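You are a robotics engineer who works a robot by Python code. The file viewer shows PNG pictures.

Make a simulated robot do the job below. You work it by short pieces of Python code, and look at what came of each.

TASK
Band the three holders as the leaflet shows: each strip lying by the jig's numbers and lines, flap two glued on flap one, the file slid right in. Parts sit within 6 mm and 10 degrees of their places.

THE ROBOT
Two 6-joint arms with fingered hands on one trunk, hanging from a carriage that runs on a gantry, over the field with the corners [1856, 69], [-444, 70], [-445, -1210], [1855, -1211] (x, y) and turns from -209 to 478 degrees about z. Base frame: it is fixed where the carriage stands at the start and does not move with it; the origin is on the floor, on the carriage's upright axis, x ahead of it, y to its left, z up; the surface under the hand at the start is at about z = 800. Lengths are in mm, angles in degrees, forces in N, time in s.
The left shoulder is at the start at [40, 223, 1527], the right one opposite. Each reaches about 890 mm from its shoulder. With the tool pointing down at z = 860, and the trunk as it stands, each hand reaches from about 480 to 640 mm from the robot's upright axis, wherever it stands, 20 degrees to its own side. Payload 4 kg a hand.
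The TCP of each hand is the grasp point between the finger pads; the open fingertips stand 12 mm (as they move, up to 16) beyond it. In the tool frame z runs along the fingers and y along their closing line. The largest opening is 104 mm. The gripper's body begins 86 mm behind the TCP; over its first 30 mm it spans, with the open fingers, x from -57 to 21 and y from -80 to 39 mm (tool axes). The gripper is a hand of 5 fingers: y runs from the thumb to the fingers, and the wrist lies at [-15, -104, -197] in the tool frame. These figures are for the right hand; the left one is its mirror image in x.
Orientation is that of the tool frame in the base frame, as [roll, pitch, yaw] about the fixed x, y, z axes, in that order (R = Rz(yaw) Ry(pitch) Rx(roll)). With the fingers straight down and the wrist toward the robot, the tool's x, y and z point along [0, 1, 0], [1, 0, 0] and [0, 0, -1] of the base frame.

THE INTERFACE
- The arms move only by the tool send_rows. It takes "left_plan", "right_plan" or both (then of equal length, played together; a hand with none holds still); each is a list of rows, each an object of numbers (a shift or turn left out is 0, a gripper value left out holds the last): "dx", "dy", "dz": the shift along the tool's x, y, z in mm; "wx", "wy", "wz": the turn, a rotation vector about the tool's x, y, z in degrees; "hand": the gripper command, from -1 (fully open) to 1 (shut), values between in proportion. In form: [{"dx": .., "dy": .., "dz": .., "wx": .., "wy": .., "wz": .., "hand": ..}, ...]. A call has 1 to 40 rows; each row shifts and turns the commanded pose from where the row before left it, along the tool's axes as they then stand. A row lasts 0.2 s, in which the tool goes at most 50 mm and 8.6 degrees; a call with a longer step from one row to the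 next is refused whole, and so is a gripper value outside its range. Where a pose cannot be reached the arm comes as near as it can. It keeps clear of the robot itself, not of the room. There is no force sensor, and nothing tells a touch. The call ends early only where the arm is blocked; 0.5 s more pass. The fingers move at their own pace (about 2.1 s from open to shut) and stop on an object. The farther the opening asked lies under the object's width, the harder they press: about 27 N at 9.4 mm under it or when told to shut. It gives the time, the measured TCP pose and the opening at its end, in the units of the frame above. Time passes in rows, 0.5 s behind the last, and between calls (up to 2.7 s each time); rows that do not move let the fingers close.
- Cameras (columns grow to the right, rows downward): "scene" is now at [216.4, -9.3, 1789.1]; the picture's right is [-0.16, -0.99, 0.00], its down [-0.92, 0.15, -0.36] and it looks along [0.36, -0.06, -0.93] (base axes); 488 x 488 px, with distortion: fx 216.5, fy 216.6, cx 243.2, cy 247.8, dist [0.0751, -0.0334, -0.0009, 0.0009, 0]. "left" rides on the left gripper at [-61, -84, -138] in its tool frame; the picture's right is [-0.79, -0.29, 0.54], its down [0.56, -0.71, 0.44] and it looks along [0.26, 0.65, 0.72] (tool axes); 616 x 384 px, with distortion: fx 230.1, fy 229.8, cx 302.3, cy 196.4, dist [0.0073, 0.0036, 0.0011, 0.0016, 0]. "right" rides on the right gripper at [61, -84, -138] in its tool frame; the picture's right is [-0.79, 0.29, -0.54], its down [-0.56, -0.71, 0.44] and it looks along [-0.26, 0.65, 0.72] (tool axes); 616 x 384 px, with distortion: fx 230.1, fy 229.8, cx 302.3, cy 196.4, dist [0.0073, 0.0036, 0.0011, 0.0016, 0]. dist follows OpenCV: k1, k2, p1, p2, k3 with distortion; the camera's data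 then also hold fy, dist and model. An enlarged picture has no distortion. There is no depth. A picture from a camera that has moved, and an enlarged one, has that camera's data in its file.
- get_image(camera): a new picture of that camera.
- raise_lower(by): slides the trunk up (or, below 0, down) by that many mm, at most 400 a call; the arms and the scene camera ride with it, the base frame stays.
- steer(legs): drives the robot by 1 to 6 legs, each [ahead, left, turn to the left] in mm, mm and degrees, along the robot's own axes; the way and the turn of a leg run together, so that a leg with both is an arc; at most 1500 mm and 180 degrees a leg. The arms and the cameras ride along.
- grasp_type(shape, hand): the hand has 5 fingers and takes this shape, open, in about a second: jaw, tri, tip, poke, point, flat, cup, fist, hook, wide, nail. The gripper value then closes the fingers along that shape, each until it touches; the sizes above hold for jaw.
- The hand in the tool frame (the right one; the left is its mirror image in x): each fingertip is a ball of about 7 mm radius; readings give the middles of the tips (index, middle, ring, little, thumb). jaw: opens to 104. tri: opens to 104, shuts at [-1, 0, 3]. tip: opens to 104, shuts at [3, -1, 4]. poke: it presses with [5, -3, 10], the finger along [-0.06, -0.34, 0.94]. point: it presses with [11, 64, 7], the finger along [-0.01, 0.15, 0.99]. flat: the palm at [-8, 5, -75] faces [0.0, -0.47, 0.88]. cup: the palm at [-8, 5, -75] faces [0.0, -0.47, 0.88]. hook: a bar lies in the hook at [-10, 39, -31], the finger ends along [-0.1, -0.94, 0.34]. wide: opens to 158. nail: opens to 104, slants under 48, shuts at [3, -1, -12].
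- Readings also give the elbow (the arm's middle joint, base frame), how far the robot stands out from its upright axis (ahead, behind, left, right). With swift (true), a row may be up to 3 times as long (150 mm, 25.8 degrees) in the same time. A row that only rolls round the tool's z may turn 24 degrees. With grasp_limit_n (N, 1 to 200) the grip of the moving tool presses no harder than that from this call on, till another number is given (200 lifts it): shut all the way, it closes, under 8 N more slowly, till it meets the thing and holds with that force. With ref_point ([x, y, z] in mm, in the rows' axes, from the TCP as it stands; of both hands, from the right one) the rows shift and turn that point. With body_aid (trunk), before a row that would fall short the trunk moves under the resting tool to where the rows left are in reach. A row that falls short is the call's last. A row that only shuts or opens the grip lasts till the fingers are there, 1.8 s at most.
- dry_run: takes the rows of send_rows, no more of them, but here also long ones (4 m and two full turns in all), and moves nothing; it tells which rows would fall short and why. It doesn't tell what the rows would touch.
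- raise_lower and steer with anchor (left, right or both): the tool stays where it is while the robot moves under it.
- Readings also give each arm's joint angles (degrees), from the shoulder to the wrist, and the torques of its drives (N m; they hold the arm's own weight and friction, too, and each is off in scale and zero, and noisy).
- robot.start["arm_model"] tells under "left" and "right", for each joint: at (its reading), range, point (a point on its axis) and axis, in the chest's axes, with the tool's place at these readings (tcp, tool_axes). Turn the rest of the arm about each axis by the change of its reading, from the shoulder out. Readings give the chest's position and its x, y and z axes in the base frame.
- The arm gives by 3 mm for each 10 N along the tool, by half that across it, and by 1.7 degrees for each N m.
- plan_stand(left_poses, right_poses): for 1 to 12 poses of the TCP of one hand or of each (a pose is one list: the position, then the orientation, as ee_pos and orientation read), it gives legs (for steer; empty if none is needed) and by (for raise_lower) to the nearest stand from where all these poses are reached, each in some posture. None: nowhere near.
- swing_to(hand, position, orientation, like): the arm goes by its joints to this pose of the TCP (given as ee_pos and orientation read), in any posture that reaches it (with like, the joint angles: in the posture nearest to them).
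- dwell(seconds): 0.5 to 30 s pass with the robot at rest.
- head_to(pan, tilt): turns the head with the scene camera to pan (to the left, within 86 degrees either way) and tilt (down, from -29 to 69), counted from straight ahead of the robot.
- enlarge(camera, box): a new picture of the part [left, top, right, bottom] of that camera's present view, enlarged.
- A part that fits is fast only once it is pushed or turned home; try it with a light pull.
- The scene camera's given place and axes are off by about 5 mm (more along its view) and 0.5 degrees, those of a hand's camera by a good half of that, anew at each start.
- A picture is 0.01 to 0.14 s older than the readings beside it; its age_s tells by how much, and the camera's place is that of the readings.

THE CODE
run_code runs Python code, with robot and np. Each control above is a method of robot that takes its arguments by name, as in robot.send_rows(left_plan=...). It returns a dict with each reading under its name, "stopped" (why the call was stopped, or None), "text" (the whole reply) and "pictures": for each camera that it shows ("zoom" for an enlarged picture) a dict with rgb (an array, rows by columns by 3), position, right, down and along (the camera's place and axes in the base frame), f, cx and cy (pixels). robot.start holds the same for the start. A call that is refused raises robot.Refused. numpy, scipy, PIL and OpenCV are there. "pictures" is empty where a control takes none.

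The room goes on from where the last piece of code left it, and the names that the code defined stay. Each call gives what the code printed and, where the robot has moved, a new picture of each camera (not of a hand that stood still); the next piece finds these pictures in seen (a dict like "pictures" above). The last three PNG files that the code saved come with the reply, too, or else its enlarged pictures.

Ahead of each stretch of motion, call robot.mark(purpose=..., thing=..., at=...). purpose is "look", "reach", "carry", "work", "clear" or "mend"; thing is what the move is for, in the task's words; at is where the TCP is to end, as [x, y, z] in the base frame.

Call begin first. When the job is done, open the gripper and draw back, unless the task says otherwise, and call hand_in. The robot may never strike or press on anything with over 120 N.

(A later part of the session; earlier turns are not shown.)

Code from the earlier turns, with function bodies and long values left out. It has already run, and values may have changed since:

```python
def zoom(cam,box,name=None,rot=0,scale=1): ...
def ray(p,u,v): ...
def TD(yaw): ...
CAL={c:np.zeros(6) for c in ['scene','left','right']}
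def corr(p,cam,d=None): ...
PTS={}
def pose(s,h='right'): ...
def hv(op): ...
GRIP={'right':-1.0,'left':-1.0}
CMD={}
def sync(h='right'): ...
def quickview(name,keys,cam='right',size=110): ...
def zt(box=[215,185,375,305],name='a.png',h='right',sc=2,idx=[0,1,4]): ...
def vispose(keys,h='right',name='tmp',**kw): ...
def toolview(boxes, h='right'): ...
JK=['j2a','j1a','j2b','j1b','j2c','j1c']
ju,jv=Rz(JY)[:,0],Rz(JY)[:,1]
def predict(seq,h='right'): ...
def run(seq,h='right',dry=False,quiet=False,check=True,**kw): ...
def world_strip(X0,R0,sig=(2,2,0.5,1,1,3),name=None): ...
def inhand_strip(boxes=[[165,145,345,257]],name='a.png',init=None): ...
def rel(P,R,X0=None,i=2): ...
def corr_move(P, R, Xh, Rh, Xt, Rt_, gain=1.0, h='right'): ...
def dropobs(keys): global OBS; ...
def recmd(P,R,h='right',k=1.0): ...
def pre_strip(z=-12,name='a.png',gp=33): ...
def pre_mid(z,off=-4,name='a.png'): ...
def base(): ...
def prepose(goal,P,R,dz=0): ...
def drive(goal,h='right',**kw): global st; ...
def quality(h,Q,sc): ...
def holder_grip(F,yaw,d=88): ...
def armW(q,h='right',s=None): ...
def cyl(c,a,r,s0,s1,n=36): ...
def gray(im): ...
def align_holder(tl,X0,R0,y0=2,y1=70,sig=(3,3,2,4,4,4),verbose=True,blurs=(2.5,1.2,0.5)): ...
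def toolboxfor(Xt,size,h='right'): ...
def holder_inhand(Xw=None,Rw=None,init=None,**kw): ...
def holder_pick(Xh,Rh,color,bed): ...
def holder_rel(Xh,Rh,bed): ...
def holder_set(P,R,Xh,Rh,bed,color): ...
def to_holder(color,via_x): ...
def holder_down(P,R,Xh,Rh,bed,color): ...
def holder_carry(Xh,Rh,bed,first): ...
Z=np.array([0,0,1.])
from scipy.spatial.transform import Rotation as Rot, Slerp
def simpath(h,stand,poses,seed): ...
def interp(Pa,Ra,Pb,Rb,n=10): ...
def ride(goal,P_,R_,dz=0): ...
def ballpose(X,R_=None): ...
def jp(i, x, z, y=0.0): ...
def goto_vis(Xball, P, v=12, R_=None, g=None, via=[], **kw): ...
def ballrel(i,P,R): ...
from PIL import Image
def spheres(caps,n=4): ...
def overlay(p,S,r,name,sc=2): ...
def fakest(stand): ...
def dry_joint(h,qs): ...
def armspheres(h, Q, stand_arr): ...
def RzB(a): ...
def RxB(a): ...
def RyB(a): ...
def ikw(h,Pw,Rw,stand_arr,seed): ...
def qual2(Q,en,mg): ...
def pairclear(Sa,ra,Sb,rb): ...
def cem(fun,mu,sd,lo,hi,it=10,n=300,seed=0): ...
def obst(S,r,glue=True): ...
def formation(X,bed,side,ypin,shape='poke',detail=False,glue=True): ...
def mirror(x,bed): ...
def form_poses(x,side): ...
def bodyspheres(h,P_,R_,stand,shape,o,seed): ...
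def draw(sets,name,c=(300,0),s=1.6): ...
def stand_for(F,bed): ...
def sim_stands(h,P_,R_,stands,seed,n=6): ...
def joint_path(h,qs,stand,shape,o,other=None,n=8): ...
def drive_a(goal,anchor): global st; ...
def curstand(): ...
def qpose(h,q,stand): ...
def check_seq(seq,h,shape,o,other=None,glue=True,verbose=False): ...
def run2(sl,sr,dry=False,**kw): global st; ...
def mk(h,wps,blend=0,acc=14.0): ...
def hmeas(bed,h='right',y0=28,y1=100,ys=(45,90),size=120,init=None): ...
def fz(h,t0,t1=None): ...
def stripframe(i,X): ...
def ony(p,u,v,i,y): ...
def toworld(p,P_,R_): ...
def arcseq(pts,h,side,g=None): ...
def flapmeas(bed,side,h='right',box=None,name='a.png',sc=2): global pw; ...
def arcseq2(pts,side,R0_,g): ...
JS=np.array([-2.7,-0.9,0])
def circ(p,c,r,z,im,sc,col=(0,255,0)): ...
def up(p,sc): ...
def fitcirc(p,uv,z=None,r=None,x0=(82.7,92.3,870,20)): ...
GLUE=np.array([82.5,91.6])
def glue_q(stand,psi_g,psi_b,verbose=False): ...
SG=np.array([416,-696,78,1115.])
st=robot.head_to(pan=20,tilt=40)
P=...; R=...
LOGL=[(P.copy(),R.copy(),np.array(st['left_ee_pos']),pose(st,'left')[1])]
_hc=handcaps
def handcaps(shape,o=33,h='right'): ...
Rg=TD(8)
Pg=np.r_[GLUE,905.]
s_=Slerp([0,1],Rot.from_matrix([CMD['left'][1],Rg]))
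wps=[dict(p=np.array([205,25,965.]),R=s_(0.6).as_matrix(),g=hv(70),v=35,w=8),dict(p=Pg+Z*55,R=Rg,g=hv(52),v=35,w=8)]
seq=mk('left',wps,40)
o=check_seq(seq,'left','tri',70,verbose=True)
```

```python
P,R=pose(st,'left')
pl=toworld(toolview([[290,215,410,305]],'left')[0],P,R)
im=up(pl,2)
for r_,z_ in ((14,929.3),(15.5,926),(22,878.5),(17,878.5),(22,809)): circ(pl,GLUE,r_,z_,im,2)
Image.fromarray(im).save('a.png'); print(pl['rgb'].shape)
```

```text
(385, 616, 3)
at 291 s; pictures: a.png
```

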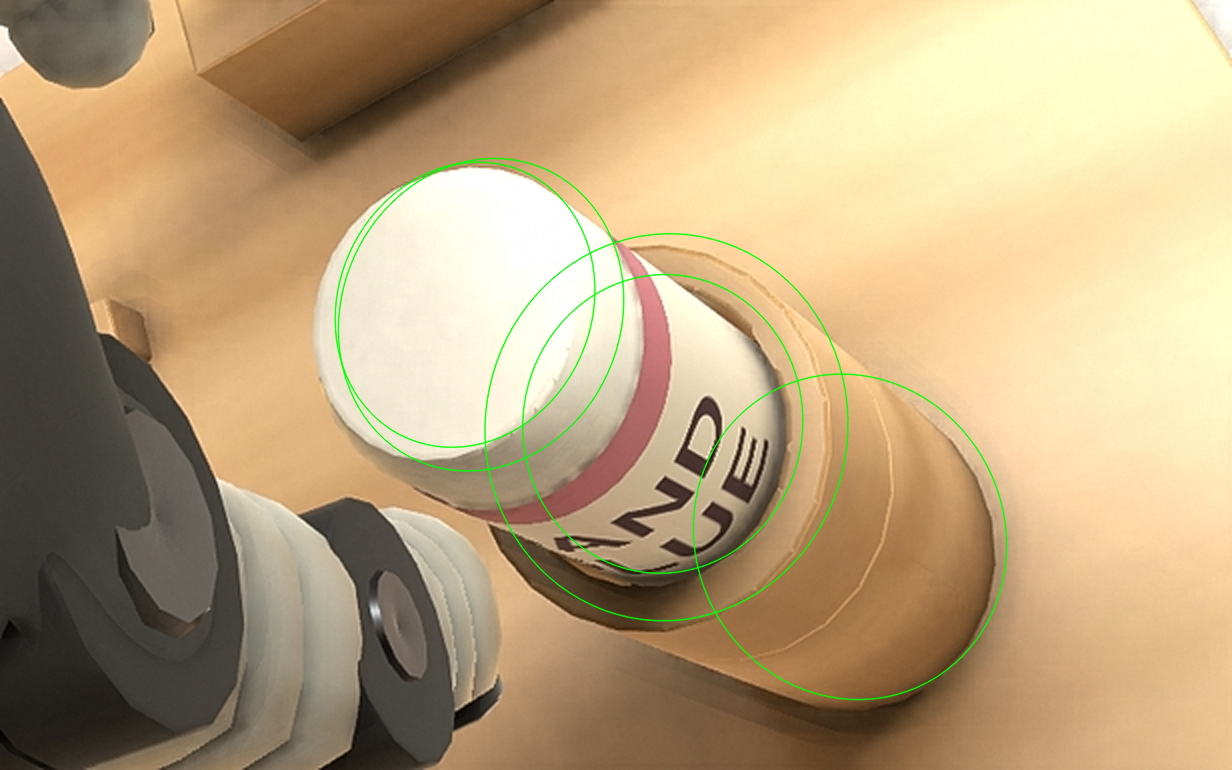

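```python
top=fitcirc(pl,np.array([(314,330),(330,255),(390,190),(470,167),(575,310),(552,385),(500,443),(450,460),(385,445),(330,390)])/2,z=929.3)
rim=fitcirc(pl,np.array([(640,246),(715,257),(785,310),(828,400),(822,490),(790,557),(740,608),(665,630),(570,612),(510,560)])/2,z=878.5)
print(top,rim)
gv=(top[0][:2]+rim[0][:2])/2
# grip centre in the tool frame: thumb ball at y=-22.5, the two fingers at x=+-9
ctr=np.array([0.6,-1.2,0])
d=np.r_[gv,0]-(P+R@ctr); d[2]=907-P[2]; print(d)
Pgr=CMD['left'][0]+d
run(mk('left',[dict(p=CMD['left'][0]+np.r_[d[:2],-14],v=12),dict(p=Pgr,v=16,g=hv(44))],8),'left',check=False)
P,R=pose(st,'left'); pl=toworld(toolview([[250,170,410,300]],'left')[0],P,R)
im=up(pl,2)
for r_,z_ in ((14,929.3),(22,878.5),(22,809)): circ(pl,gv,r_,z_,im,2)
Image.fromarray(im).save('a.png'); print(R.T@(np.r_[gv,905]-P))
```

```text
(array([ 80.4,  91.5, 870. ,  14.3]), array([ 0.06,  0.19, -0.12,  0.12, -0.23, -0.1 ,  0.33,  0.24, -0.28, -0.22])) (array([ 80.4,  90.9, 870. ,  21.9]), array([ 0.08,  0.05, -0.15,  0.06, -0.12, -0.06,  0.31, -0.07, -0.04, -0.06]))
[  2.73   2.67 -54.8 ]
stopped: None | t 294.8 | pos [85.3, 95.3, 904.7] ori [180.0, 0.0, -172.0] open 42.9 tri
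   q [60.5, 19.1, 0.0, 56.5, 5.6, -81.3, 7.2] chest [412.7, -694.9, 1111.9] tips [[-8.7, 28.3, 4.2], [9.8, 29.1, 4.4], [26.0, -7.5, -54.7], [41.9, -9.9, -62.3], [-0.7, -30.4, 3.9]]
   rows 5 meas-cmd [ 0.07  1.03 -0.5 ] rot [ 0.  0. -0.]
[ 5.42 -3.38 -0.3 ]
at 295 s; pictures: scene, left, a.png
```

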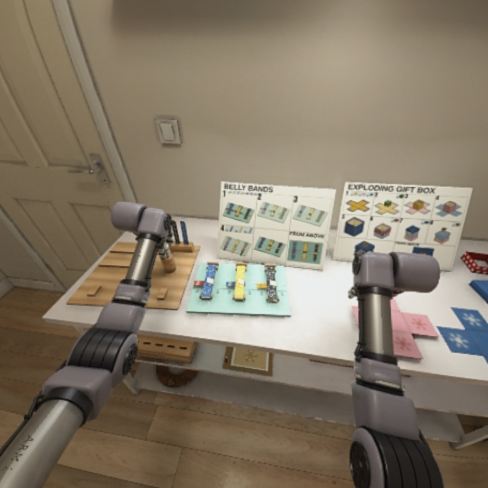

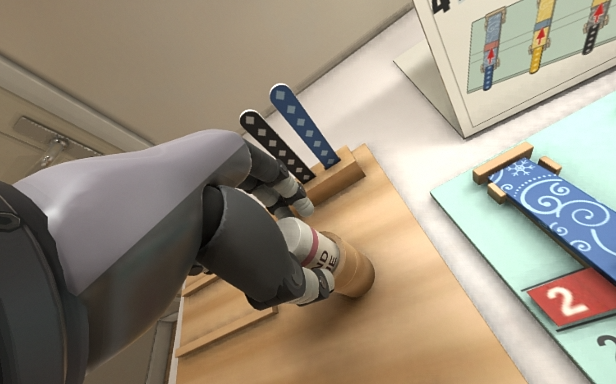

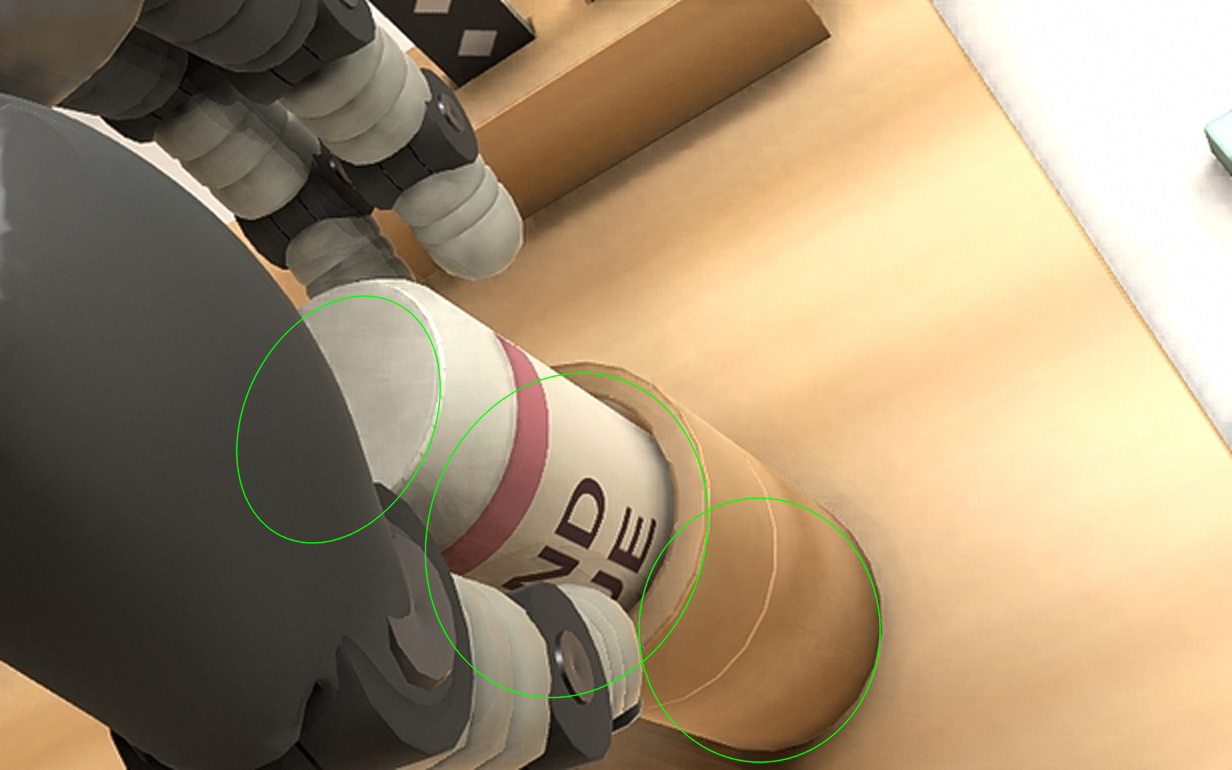

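```python
rim=fitcirc(pl,np.array([(560,367),(600,364),(655,385),(695,440),(706,510),(690,580),(660,625)])/2,z=878.5,r=21.9)
top=fitcirc(pl,np.array([(310,303),(350,283),(400,290),(432,330),(442,390),(425,450),(400,487)])/2,z=929.3,r=14.2)
print(rim,top)
gv=(top[0][:2]+rim[0][:2])/2; print(R.T@(np.r_[gv,905]-P))
d=np.r_[gv,0]-(P+R@np.array([0.3,0.1,0])); d[2]=0; print(d)
Pgr=CMD['left'][0]+d*1.1; Rc=CMD['left'][1]
run([(CMD['left'][0]+d*0.6,Rc,hv(44)),(Pgr,Rc,hv(44)),(Pgr,Rc,hv(40)),(Pgr,Rc,hv(18))],'left',check=False,grasp_limit_n=5)
P,R=pose(st,'left'); pl=toworld(toolview([[250,170,410,300]],'left')[0],P,R)
im=up(pl,2)
for r_,z_ in ((14,929.3),(22,878.5),(22,809)): circ(pl,gv,r_,z_,im,2)
Image.fromarray(im).save('a.png'); print(R.T@(np.r_[gv,905]-P), st['left_joint torques'])
```

```text
(array([ 80.9,  92.8, 870. ,  20. ]), array([-0.45, -0.08,  0.29,  0.15, -0.04, -0.06, -0.31])) (array([ 80.9,  92.5, 870. ,  20. ]), array([-0.13,  0.23,  0.11, -0.25, -0.02,  0.09,  0.07]))
[ 4.73 -2.01 -0.3 ]
[-4.09 -2.71  0.  ]
stopped: None | t 298.9 | pos [80.5, 93.5, 906.7] ori [180.0, 0.0, -172.0] open 26.3 tri
   q [59.9, 19.7, 0.0, 57.7, 6.3, -81.9, 7.1] chest [412.7, -694.8, 1111.9] tips [[-7.4, 19.3, 4.1], [9.2, 18.7, 3.5], [27.0, -7.2, -60.4], [41.8, -9.8, -66.4], [0.4, -21.2, 2.8]]
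   rows 4 meas-cmd [-0.23  2.21  1.5 ] rot [ 0.  0. -0.]
[-0.28 -0.9   1.7 ] [22.0, 3.78, -0.1, 7.9, -0.85, 0.69, -0.02]
at 299 s; pictures: scene, left, a.png
```

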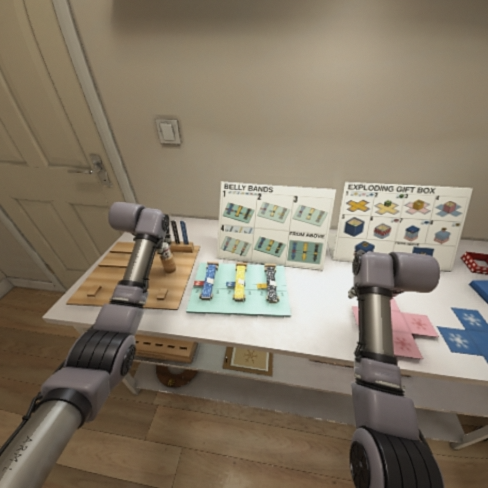

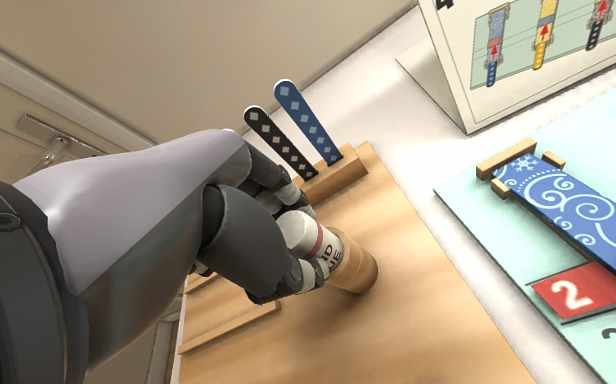

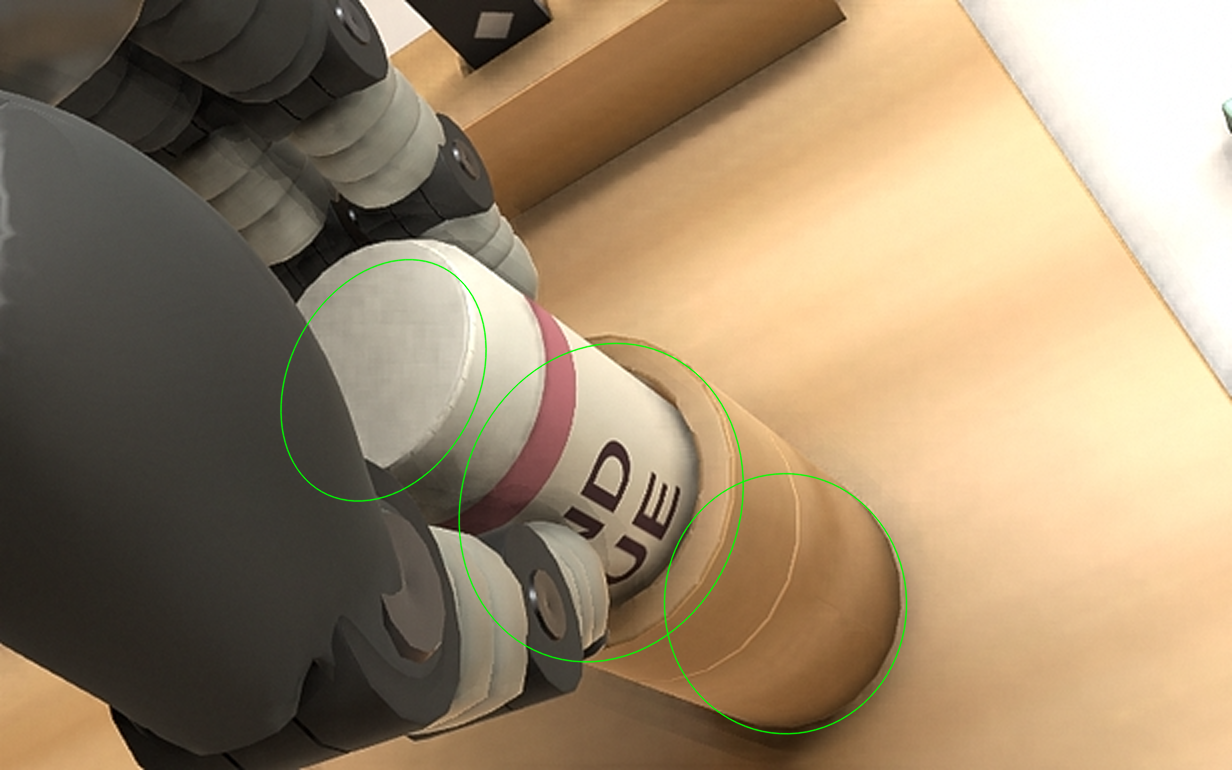

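```python
PGR=(CMD['left'][0].copy(),CMD['left'][1].copy()); PGR_read=pose(st,'left'); tqG0=list(st['left_joint torques'])
robot.mark(purpose='carry',thing='glue',at=[float(v) for v in (PGR[0]+Z*85).round()])
run(mk('left',[dict(p=PGR[0]+Z*25,v=9),dict(p=PGR[0]+Z*85,v=20)]),'left',check=False)
print(st['left_joint torques'])
zt(box=[250,180,410,310],name='a.png',h='left')
zoom('scene',[130,200,210,280],'b.png',scale=2)
```

```text
stopped: None | t 300.9 | pos [80.3, 91.2, 987.3] ori [180.0, 0.0, -172.0] open 25.2 tri
   q [69.3, 19.4, 0.0, 55.4, 4.5, -88.7, 5.2] chest [412.6, -694.9, 1111.9] tips [[-7.4, 19.3, 4.1], [9.2, 18.7, 3.5], [27.9, -5.6, -63.4], [43.6, -8.4, -69.3], [0.1, -21.7, 2.8]]
   rows 7 meas-cmd [-0.43 -0.09 -2.9 ] rot [ 0.  0. -0.]
[23.32, 3.49, -0.02, 7.43, -0.76, 0.64, -0.08]
at 302 s; pictures: scene, left, a.png, b.png
```

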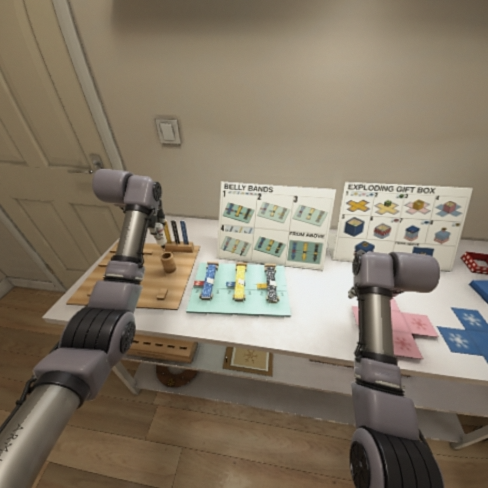

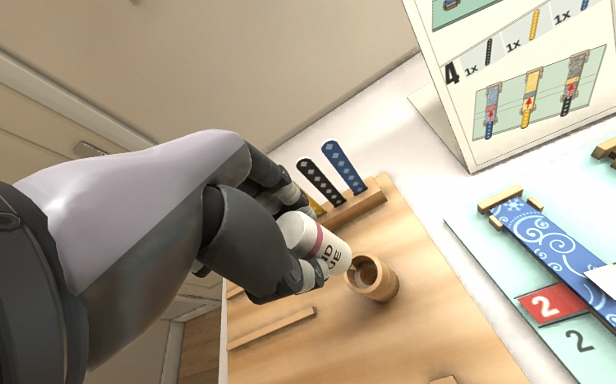

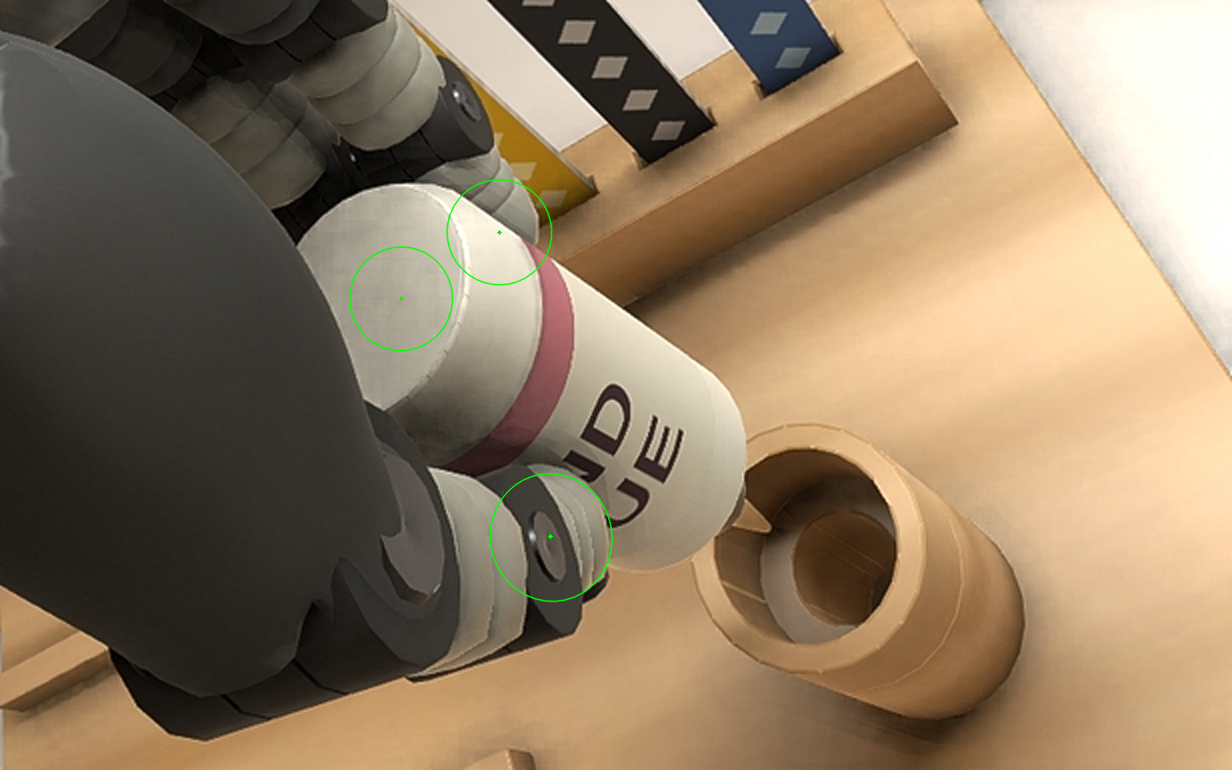

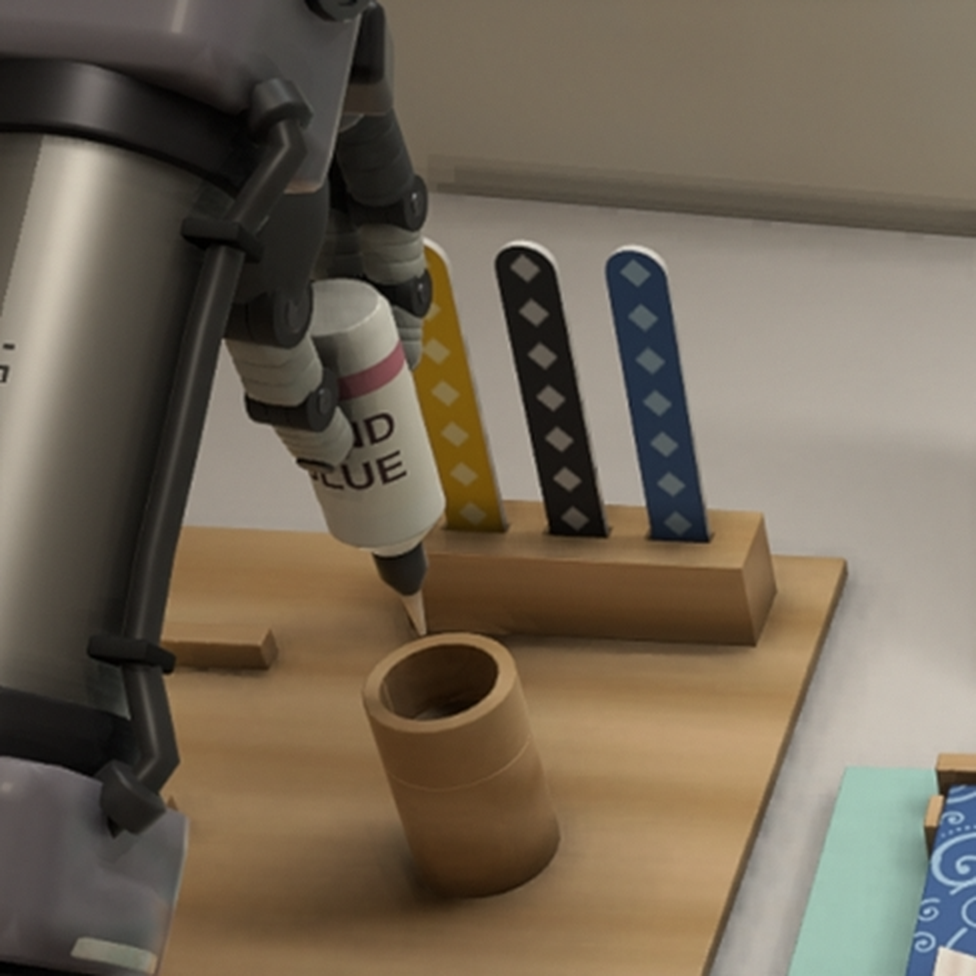

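```python
P,R=pose(st,'left')
tlz=toolview([[325,245,389,285]],'left')[0]
psn=corr(robot.enlarge(camera='scene',box=[150,235,190,275])['pictures']['zoom'],'scene')
Image.fromarray(up(tlz,2)).save('a.png')
im=up(psn,2); circ(psn,np.array([82.5,91.6]),22,878.5,im,2); circ(psn,np.array([82.5,91.6]),17,878.5,im,2); Image.fromarray(im).save('b.png')
```

```text
at 304 s; pictures: a.png, b.png
```

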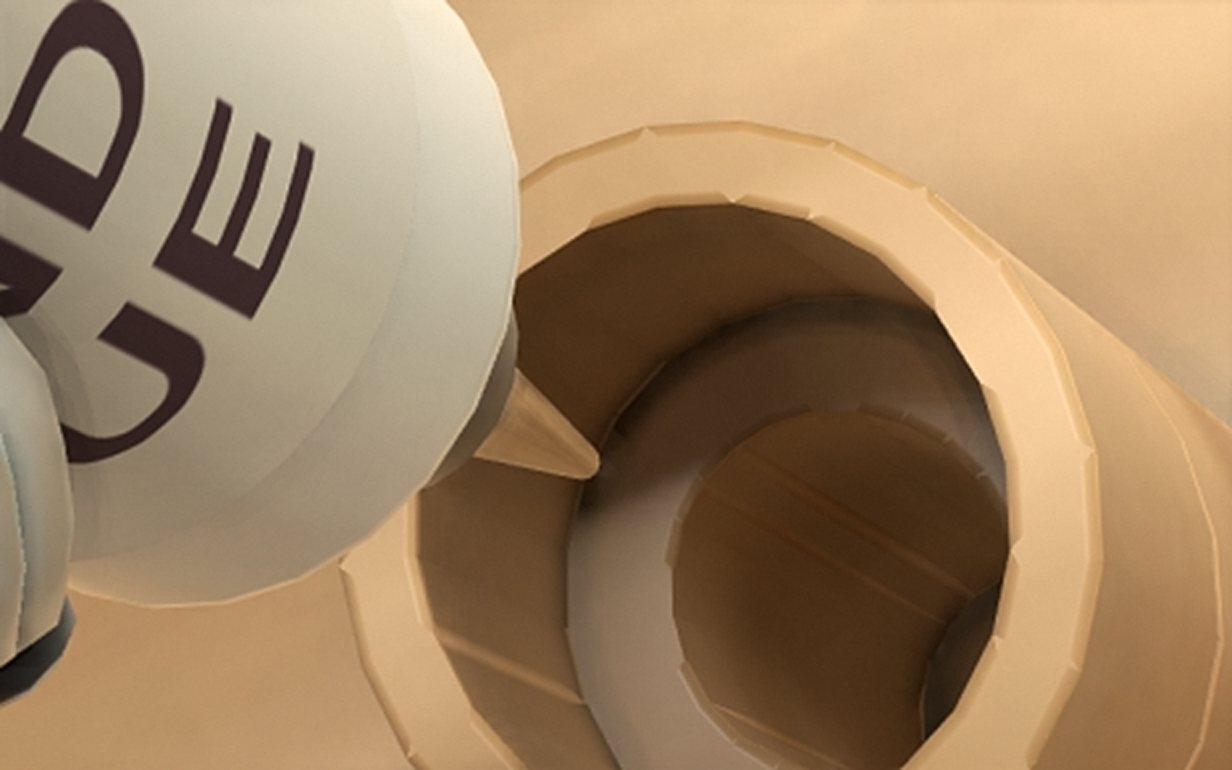

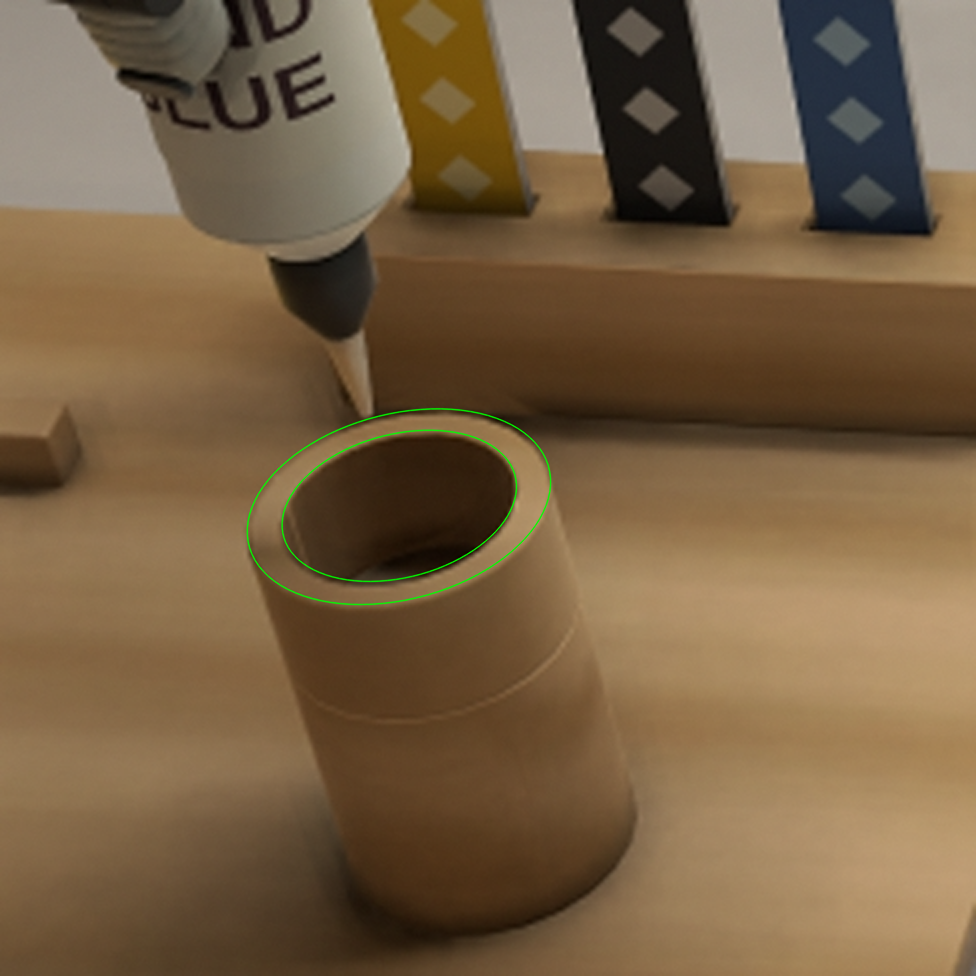

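```python
pl=toworld(tlz,P,R)
rim=fitcirc(pl,np.array([(343,568),(360,660),(410,760),(645,128),(745,123),(832,143),(930,195),(1010,262),(1065,350),(1097,455),(1100,560),(1082,670),(1030,765),(545,170)])/2,z=878.5)
print(rim)
Pc_=P+np.r_[np.array([82.5,91.6])-rim[0][:2],0]
pl=toworld(tlz,Pc_,R)
def tri2(obs):
    A=np.zeros((3,3));b=np.zeros(3);rs=[]
    for p,u,v in obs:
        o,d=ray(p,u,v); o=np.array(o,float); d=np.array(d)/np.linalg.norm(d); M=np.eye(3)-np.outer(d,d); A+=M;b+=M@o; rs.append((o,M))
    X=np.linalg.solve(A,b); return X,[round(float(np.linalg.norm(M@(X-o))),2) for o,M in rs]
X,e=tri2([(pl,595/2,470/2),(psn,368/2,417/2)]); print(X,e)
NOZ=R.T@(X-Pc_); print('nozzle in tool',NOZ)
def nozpose(Xn,R_): return Xn-R_@NOZ
Rd0=TD(3)
tgt=nozpose(jp(0,1.5,850,0.5)+JS,Rd0); print(tgt)
seq=mk('left',[dict(p=np.array([150,68,992.]),R=TD(6),v=30),dict(p=tgt+Z*14,R=Rd0,v=30),dict(p=tgt,v=15)],25)
o=check_seq(seq,'left','tri',26,glue=False)
robot.mark(purpose='carry',thing='glue',at=[float(v) for v in tgt.round()])
if abs(NOZ[2]-92)<8 and max(e)<1.5 and o[:,-3].min()>3:
    run(seq,'left')
    P,R=vispose(JK,'left'); LOGL.append((P.copy(),R.copy(),np.array(st['left_ee_pos']),pose(st,'left')[1]))
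    print('nozzle',stripframe(0,P+R@NOZ))
    zt(box=[290,225,418,305],name='a.png',h='left')
    zoom('scene',[185,250,235,300],'b.png',scale=2)
```

```text
(array([ 81.4,  91.7, 870. ,  21.9]), array([-0.04,  0.12,  0.03,  0.11,  0.04, -0.08, -0.16,  0.18,  0.16,  0.07, -0.11,  0.06, -0.19, -0.19]))
[ 83.02  89.6  897.66] [0.1, 0.1]
nozzle in tool [-1.4  -1.71 89.64]
[249.34  36.06 939.64]
min qual 9 obst 85 other 999
stopped: None | t 306.3 | pos [250.9, 36.6, 937.6] ori [-179.7, -0.1, -177.0] open 25.0 tri
   q [55.0, 1.5, 0.0, 78.1, -7.6, -97.3, 10.5] chest [412.8, -694.8, 1111.9] tips [[-7.4, 19.3, 4.1], [10.4, 17.6, 2.9], [27.9, -5.5, -63.7], [43.6, -8.4, -69.3], [0.1, -21.7, 2.8]]
   rows 9 meas-cmd [ 1.56  0.54 -2.04] rot [-0.3   0.08  0.  ]
vis [253.9   36.78 936.87] [-179.67   -0.24 -176.8 ] n 5 rms 0.06 read [250.85  37.23 937.49] vis-cmd [ 4.56  0.71 -2.77]
nozzle [  2.94  -0.36 847.23]
at 308 s; pictures: scene, left, a.png, b.png
```

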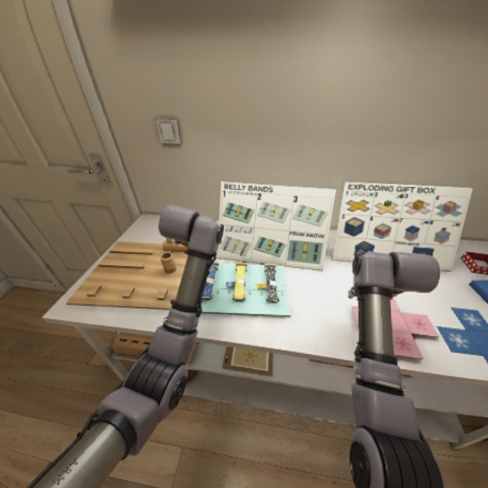

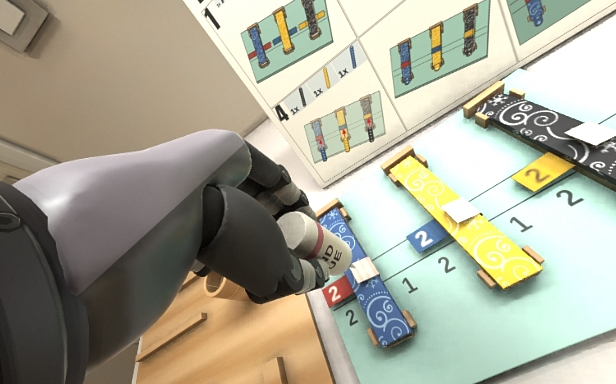

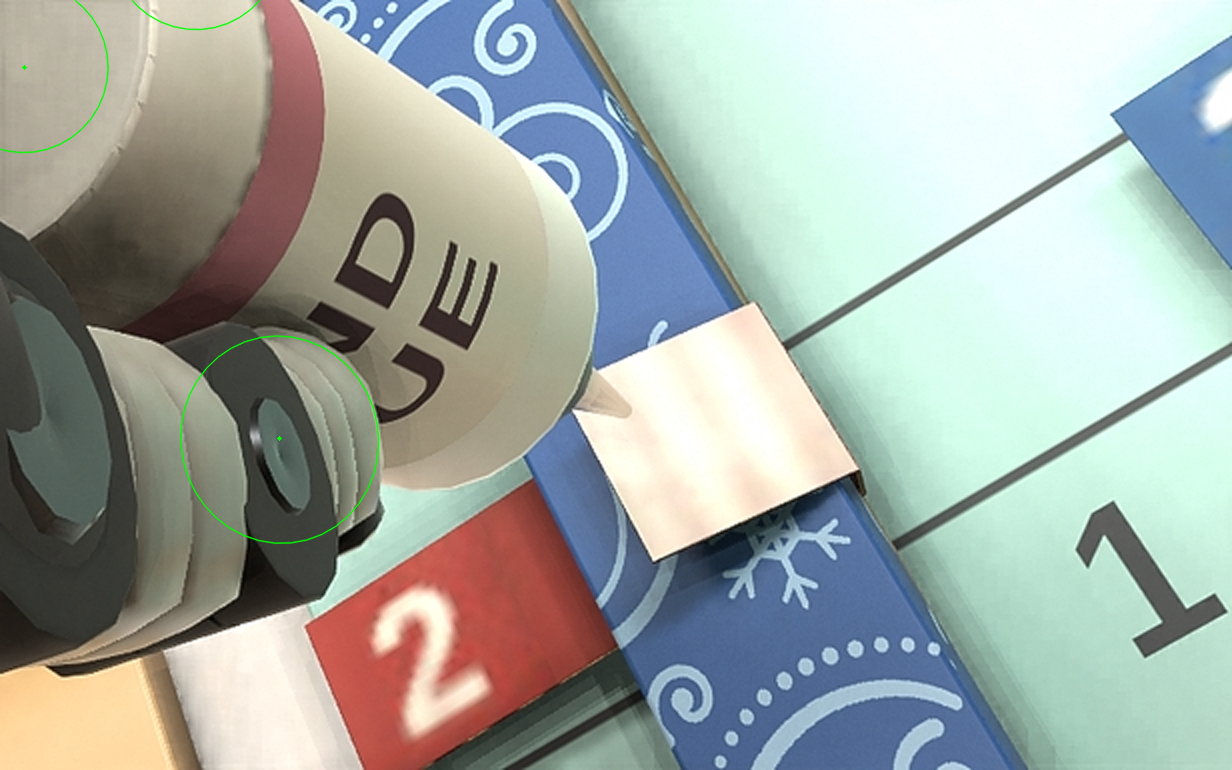

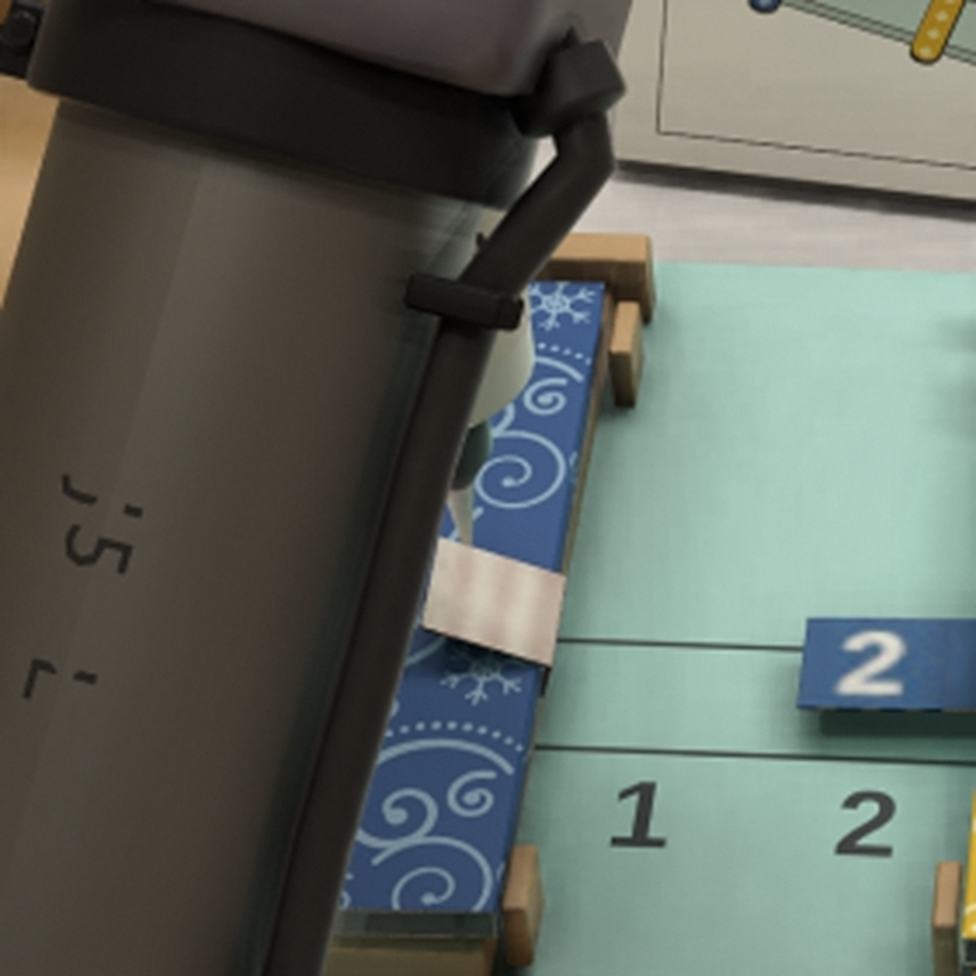

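```python
n=stripframe(0,P+R@NOZ)
tgt=CMD['left'][0]+ju*(2.0-n[0])+jv*(0.8-n[1])+Z*(837.0-n[2]-0.8)
robot.mark(purpose='work',thing='glue on flap one of the red strip',at=[float(v) for v in tgt.round()])
run(mk('left',[dict(p=tgt,v=5)]),'left',check=False,quiet=True)
def squeeze(F,n=1):
    global st
    Pc,Rc=CMD['left']
    t0=st['clock']
    run([(Pc,Rc,hv(10))]*n,'left',check=False,quiet=True,grasp_limit_n=F); o=st['left_opening']; t1=st['clock']
    run([(Pc,Rc,hv(10))],'left',check=False,quiet=True,grasp_limit_n=5)
    print('squeeze',F,'open',o,'->',st['left_opening'],'t',t0,t1,st['clock'])
squeeze(12)
P,R=vispose(JK,'left'); print('nozzle',stripframe(0,P+R@NOZ))
zoom('left',[330,250,394,290],'a.png',scale=2)
zoom('scene',[195,268,225,298],'b.png',scale=2)
```

```text
squeeze 12 open 24.1 -> 22.5 t 308.8 309.5 310.2
vis [252.43  37.31 926.8 ] [-179.61   -0.18 -176.85] n 5 rms 0.05 read [248.24  37.11 926.57] vis-cmd [ 4.13  0.18 -1.8 ]
nozzle [  1.62   0.22 837.17]
at 312 s; pictures: scene, left, a.png, b.png
```

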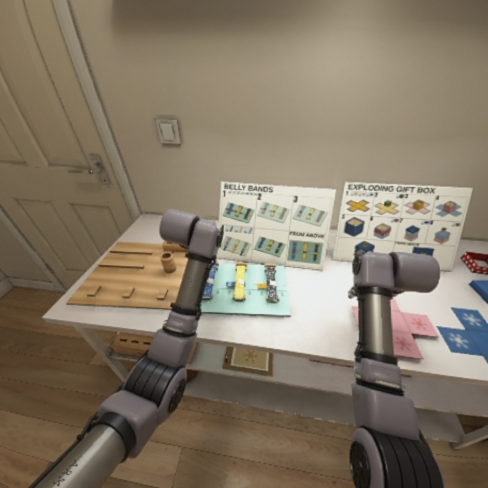

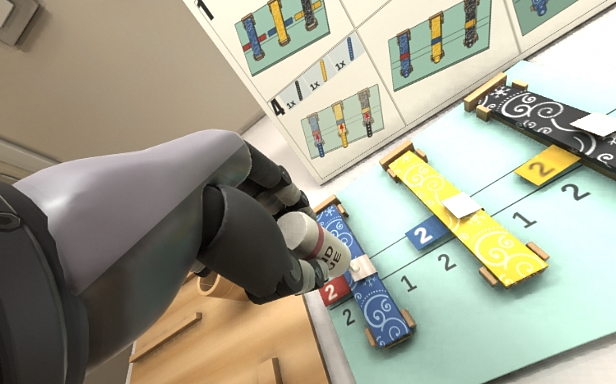

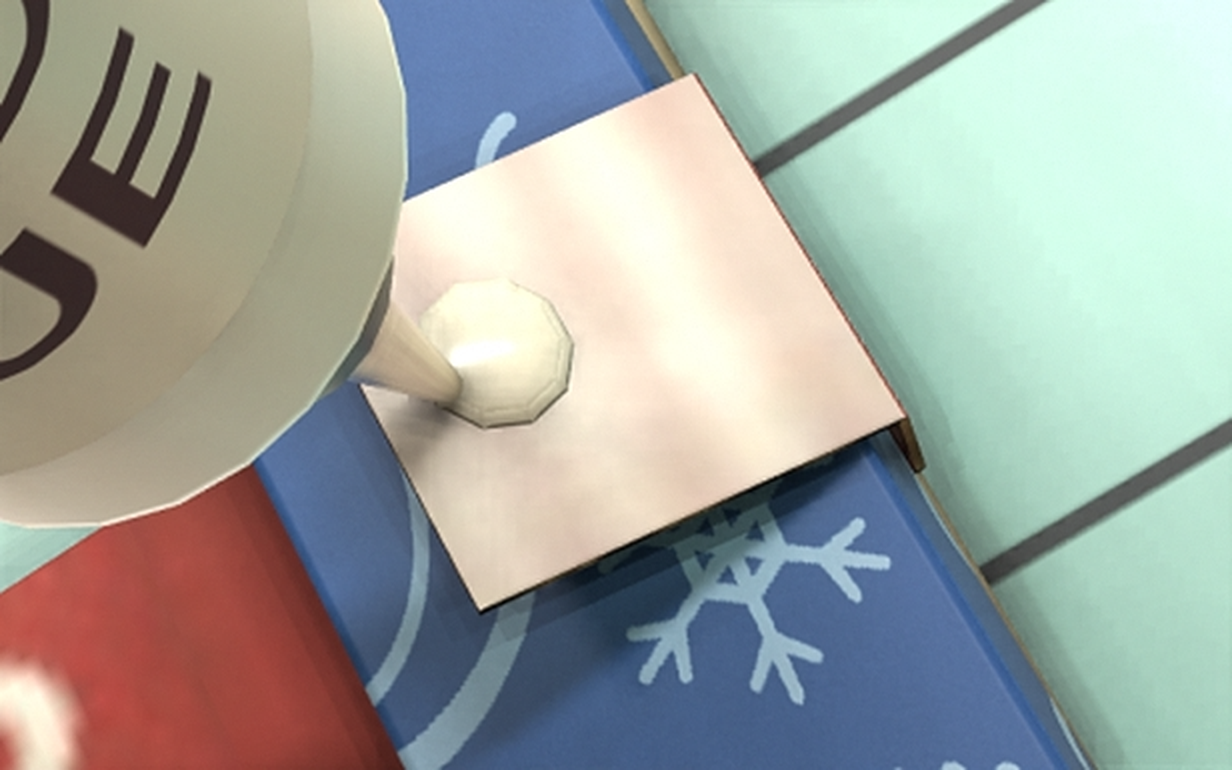

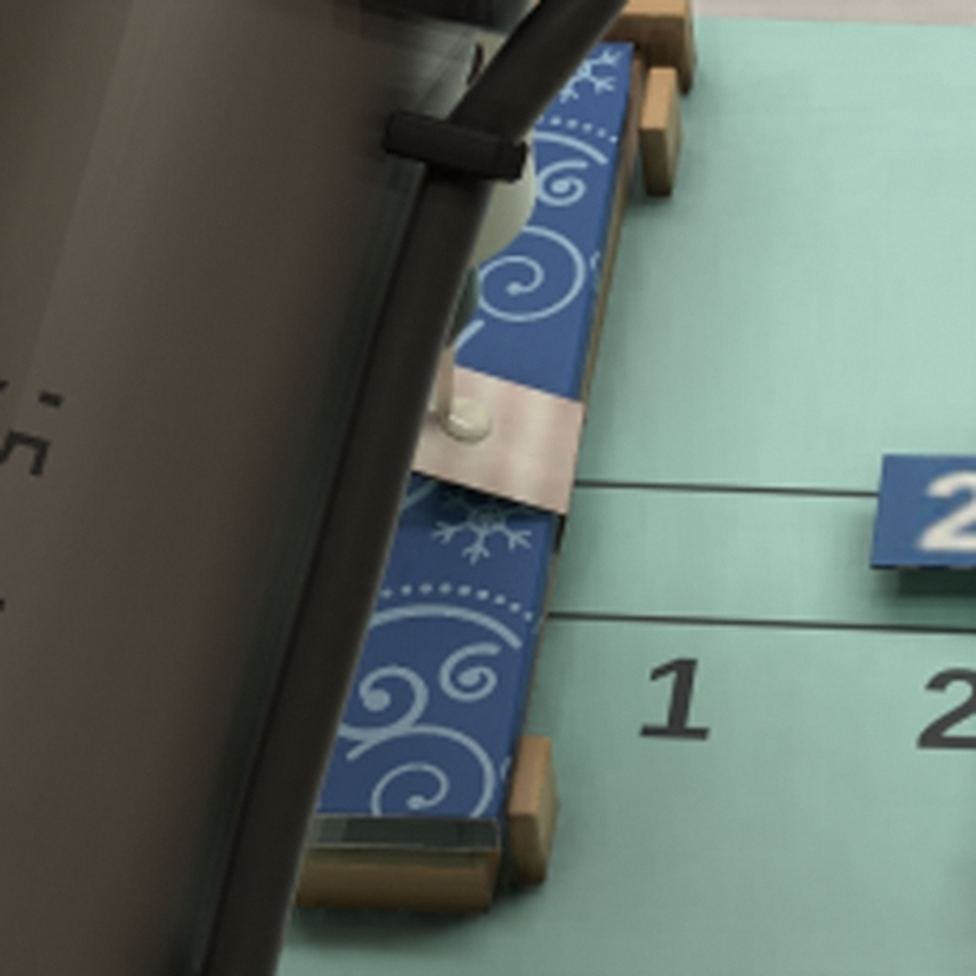

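```python
zoom('left',[330,250,394,290],'a.png',scale=2)
s2=robot.get_image(camera='left')
print({k:s2[k] for k in s2 if k in ('clock','left_opening','left_fingertips')})
zt(box=[250,180,410,310],name='b.png',h='left')
```

```text
{}
at 314 s; pictures: a.png, b.png
```

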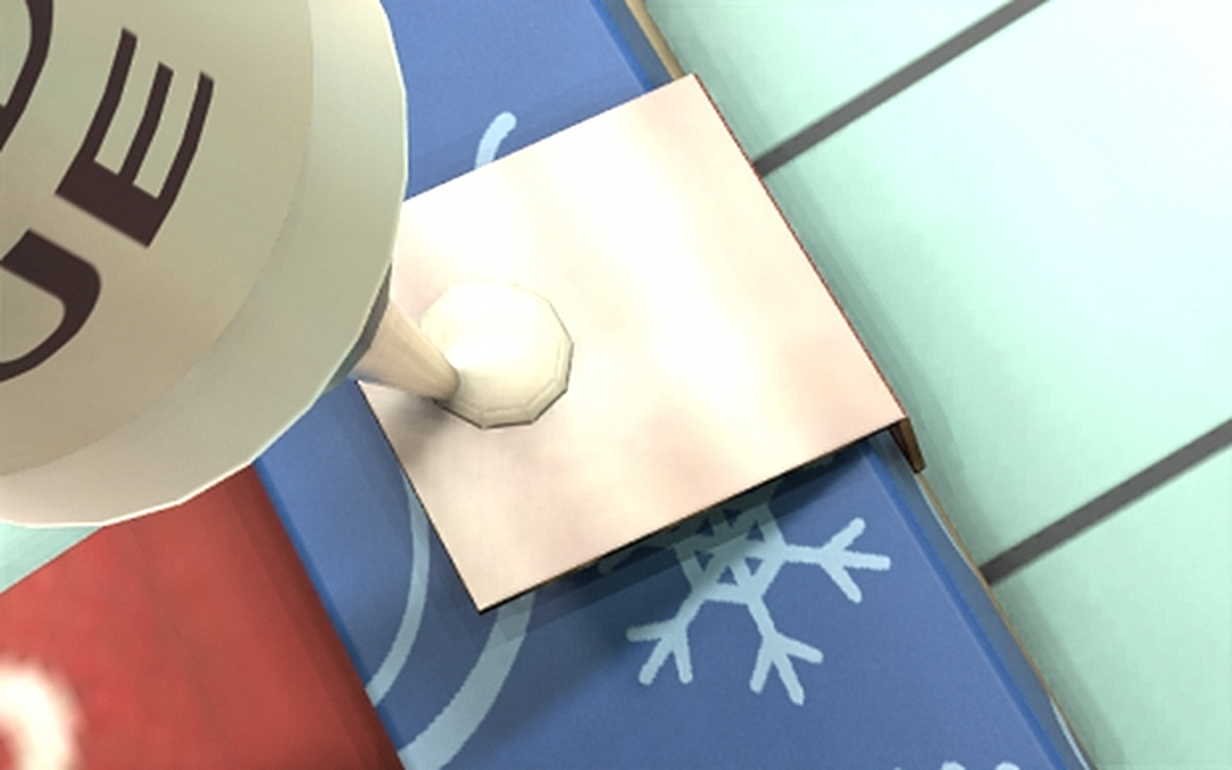

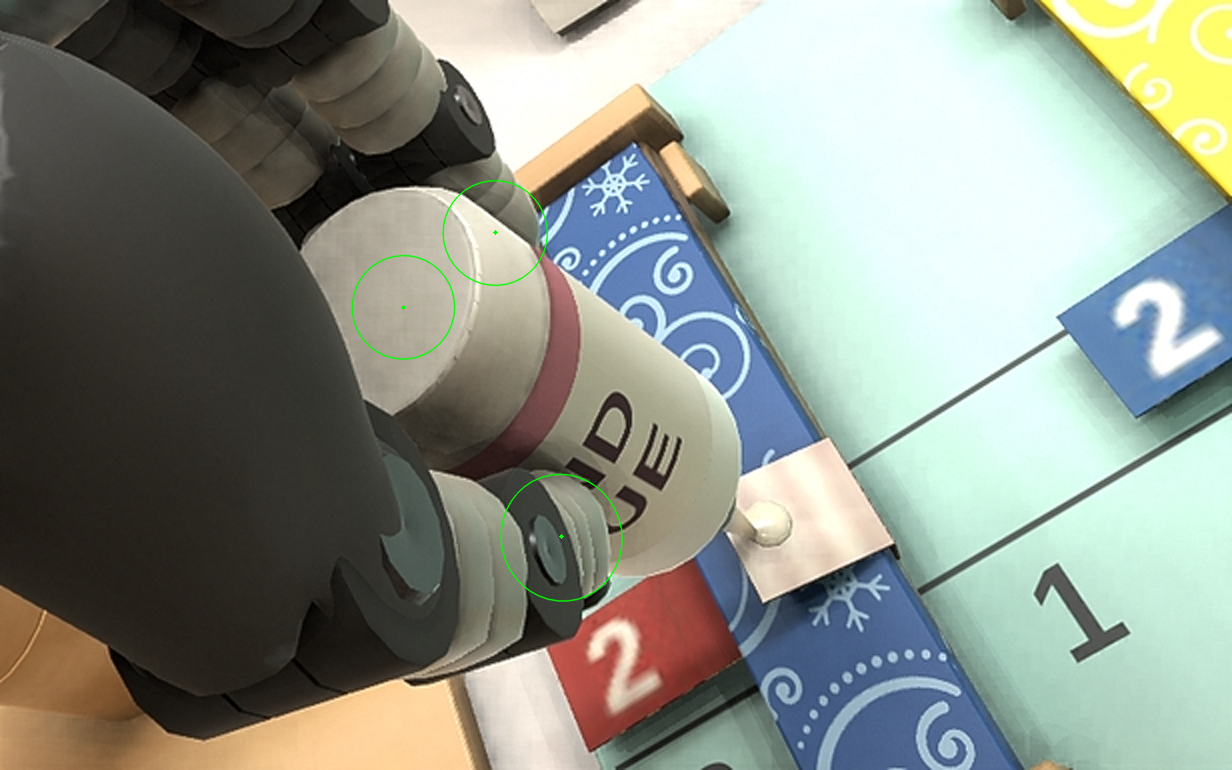

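```python
def noz_from(box,u,v):
    p=toolview([box],'left')[0]; o,d=ray(p,u,v); o=np.array(o); d=np.array(d); return o+d*(89.6-o[2])/d[2]
NOZ=noz_from([330,250,394,290],447/2,394/2); print(NOZ)
offv=P-CMD['left'][0]
def dab(bed,x,y,z,psi,name):
    global P,R,offv
    Rn=TD(psi); tgt=nozpose(jp(bed,x,z+9,y),Rn)-offv
    robot.mark(purpose='carry',thing='glue',at=[float(v) for v in tgt.round()])
    seq=mk('left',[dict(p=CMD['left'][0]+Z*20,v=14),dict(p=tgt+Z*12,R=Rn,v=35),dict(p=tgt,v=14)],14)
    o=check_seq(seq,'left','tri',26,glue=False)
    assert o[:,-3].min()>1
    run(seq,'left',quiet=True)
    P,R=vispose(JK,'left'); LOGL.append((P.copy(),R.copy(),np.array(st['left_ee_pos']),pose(st,'left')[1]))
    n=stripframe(bed,P+R@NOZ); print('hover',n)
    tgt=CMD['left'][0]+ju*(x-n[0])+jv*(y-n[1])+Z*(z-n[2]-0.6)
    robot.mark(purpose='work',thing='glue on flap one of the %s strip'%name,at=[float(v) for v in tgt.round()])
    run(mk('left',[dict(p=tgt,v=5)]),'left',check=False,quiet=True)
    P,R=vispose(JK,'left'); offv=P-CMD['left'][0]; print('nozzle',stripframe(bed,P+R@NOZ),st['clock'],st['left_opening'],st['left_joint angles'])
dab(1,1.2,1.5,835.6,-8,'blue')
zoom('left',[330,250,394,290],'a.png',scale=1.6)
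```

```text
[ 1.55 -1.22 89.6 ]
min qual 10 obst 93 other 999
vis [363.17  46.88 936.25] [-179.93    0.14  172.05] n 5 rms 0.10 read [359.53  47.65 936.44] vis-cmd [ 2.96 -0.65  0.25]
hover [  0.14   0.63 846.65]
vis [364.39  48.46 922.28] [-179.9     0.12  172.04] n 5 rms 0.07 read [361.12  49.34 922.63] vis-cmd [ 3.21 -0.04 -2.07]
nozzle [  1.45   2.04 832.68] 319.6 24.7 [57.9, -8.8, 0.0, 68.4, -10.4, -89.7, 6.4]
at 320 s; pictures: scene, left, a.png
```

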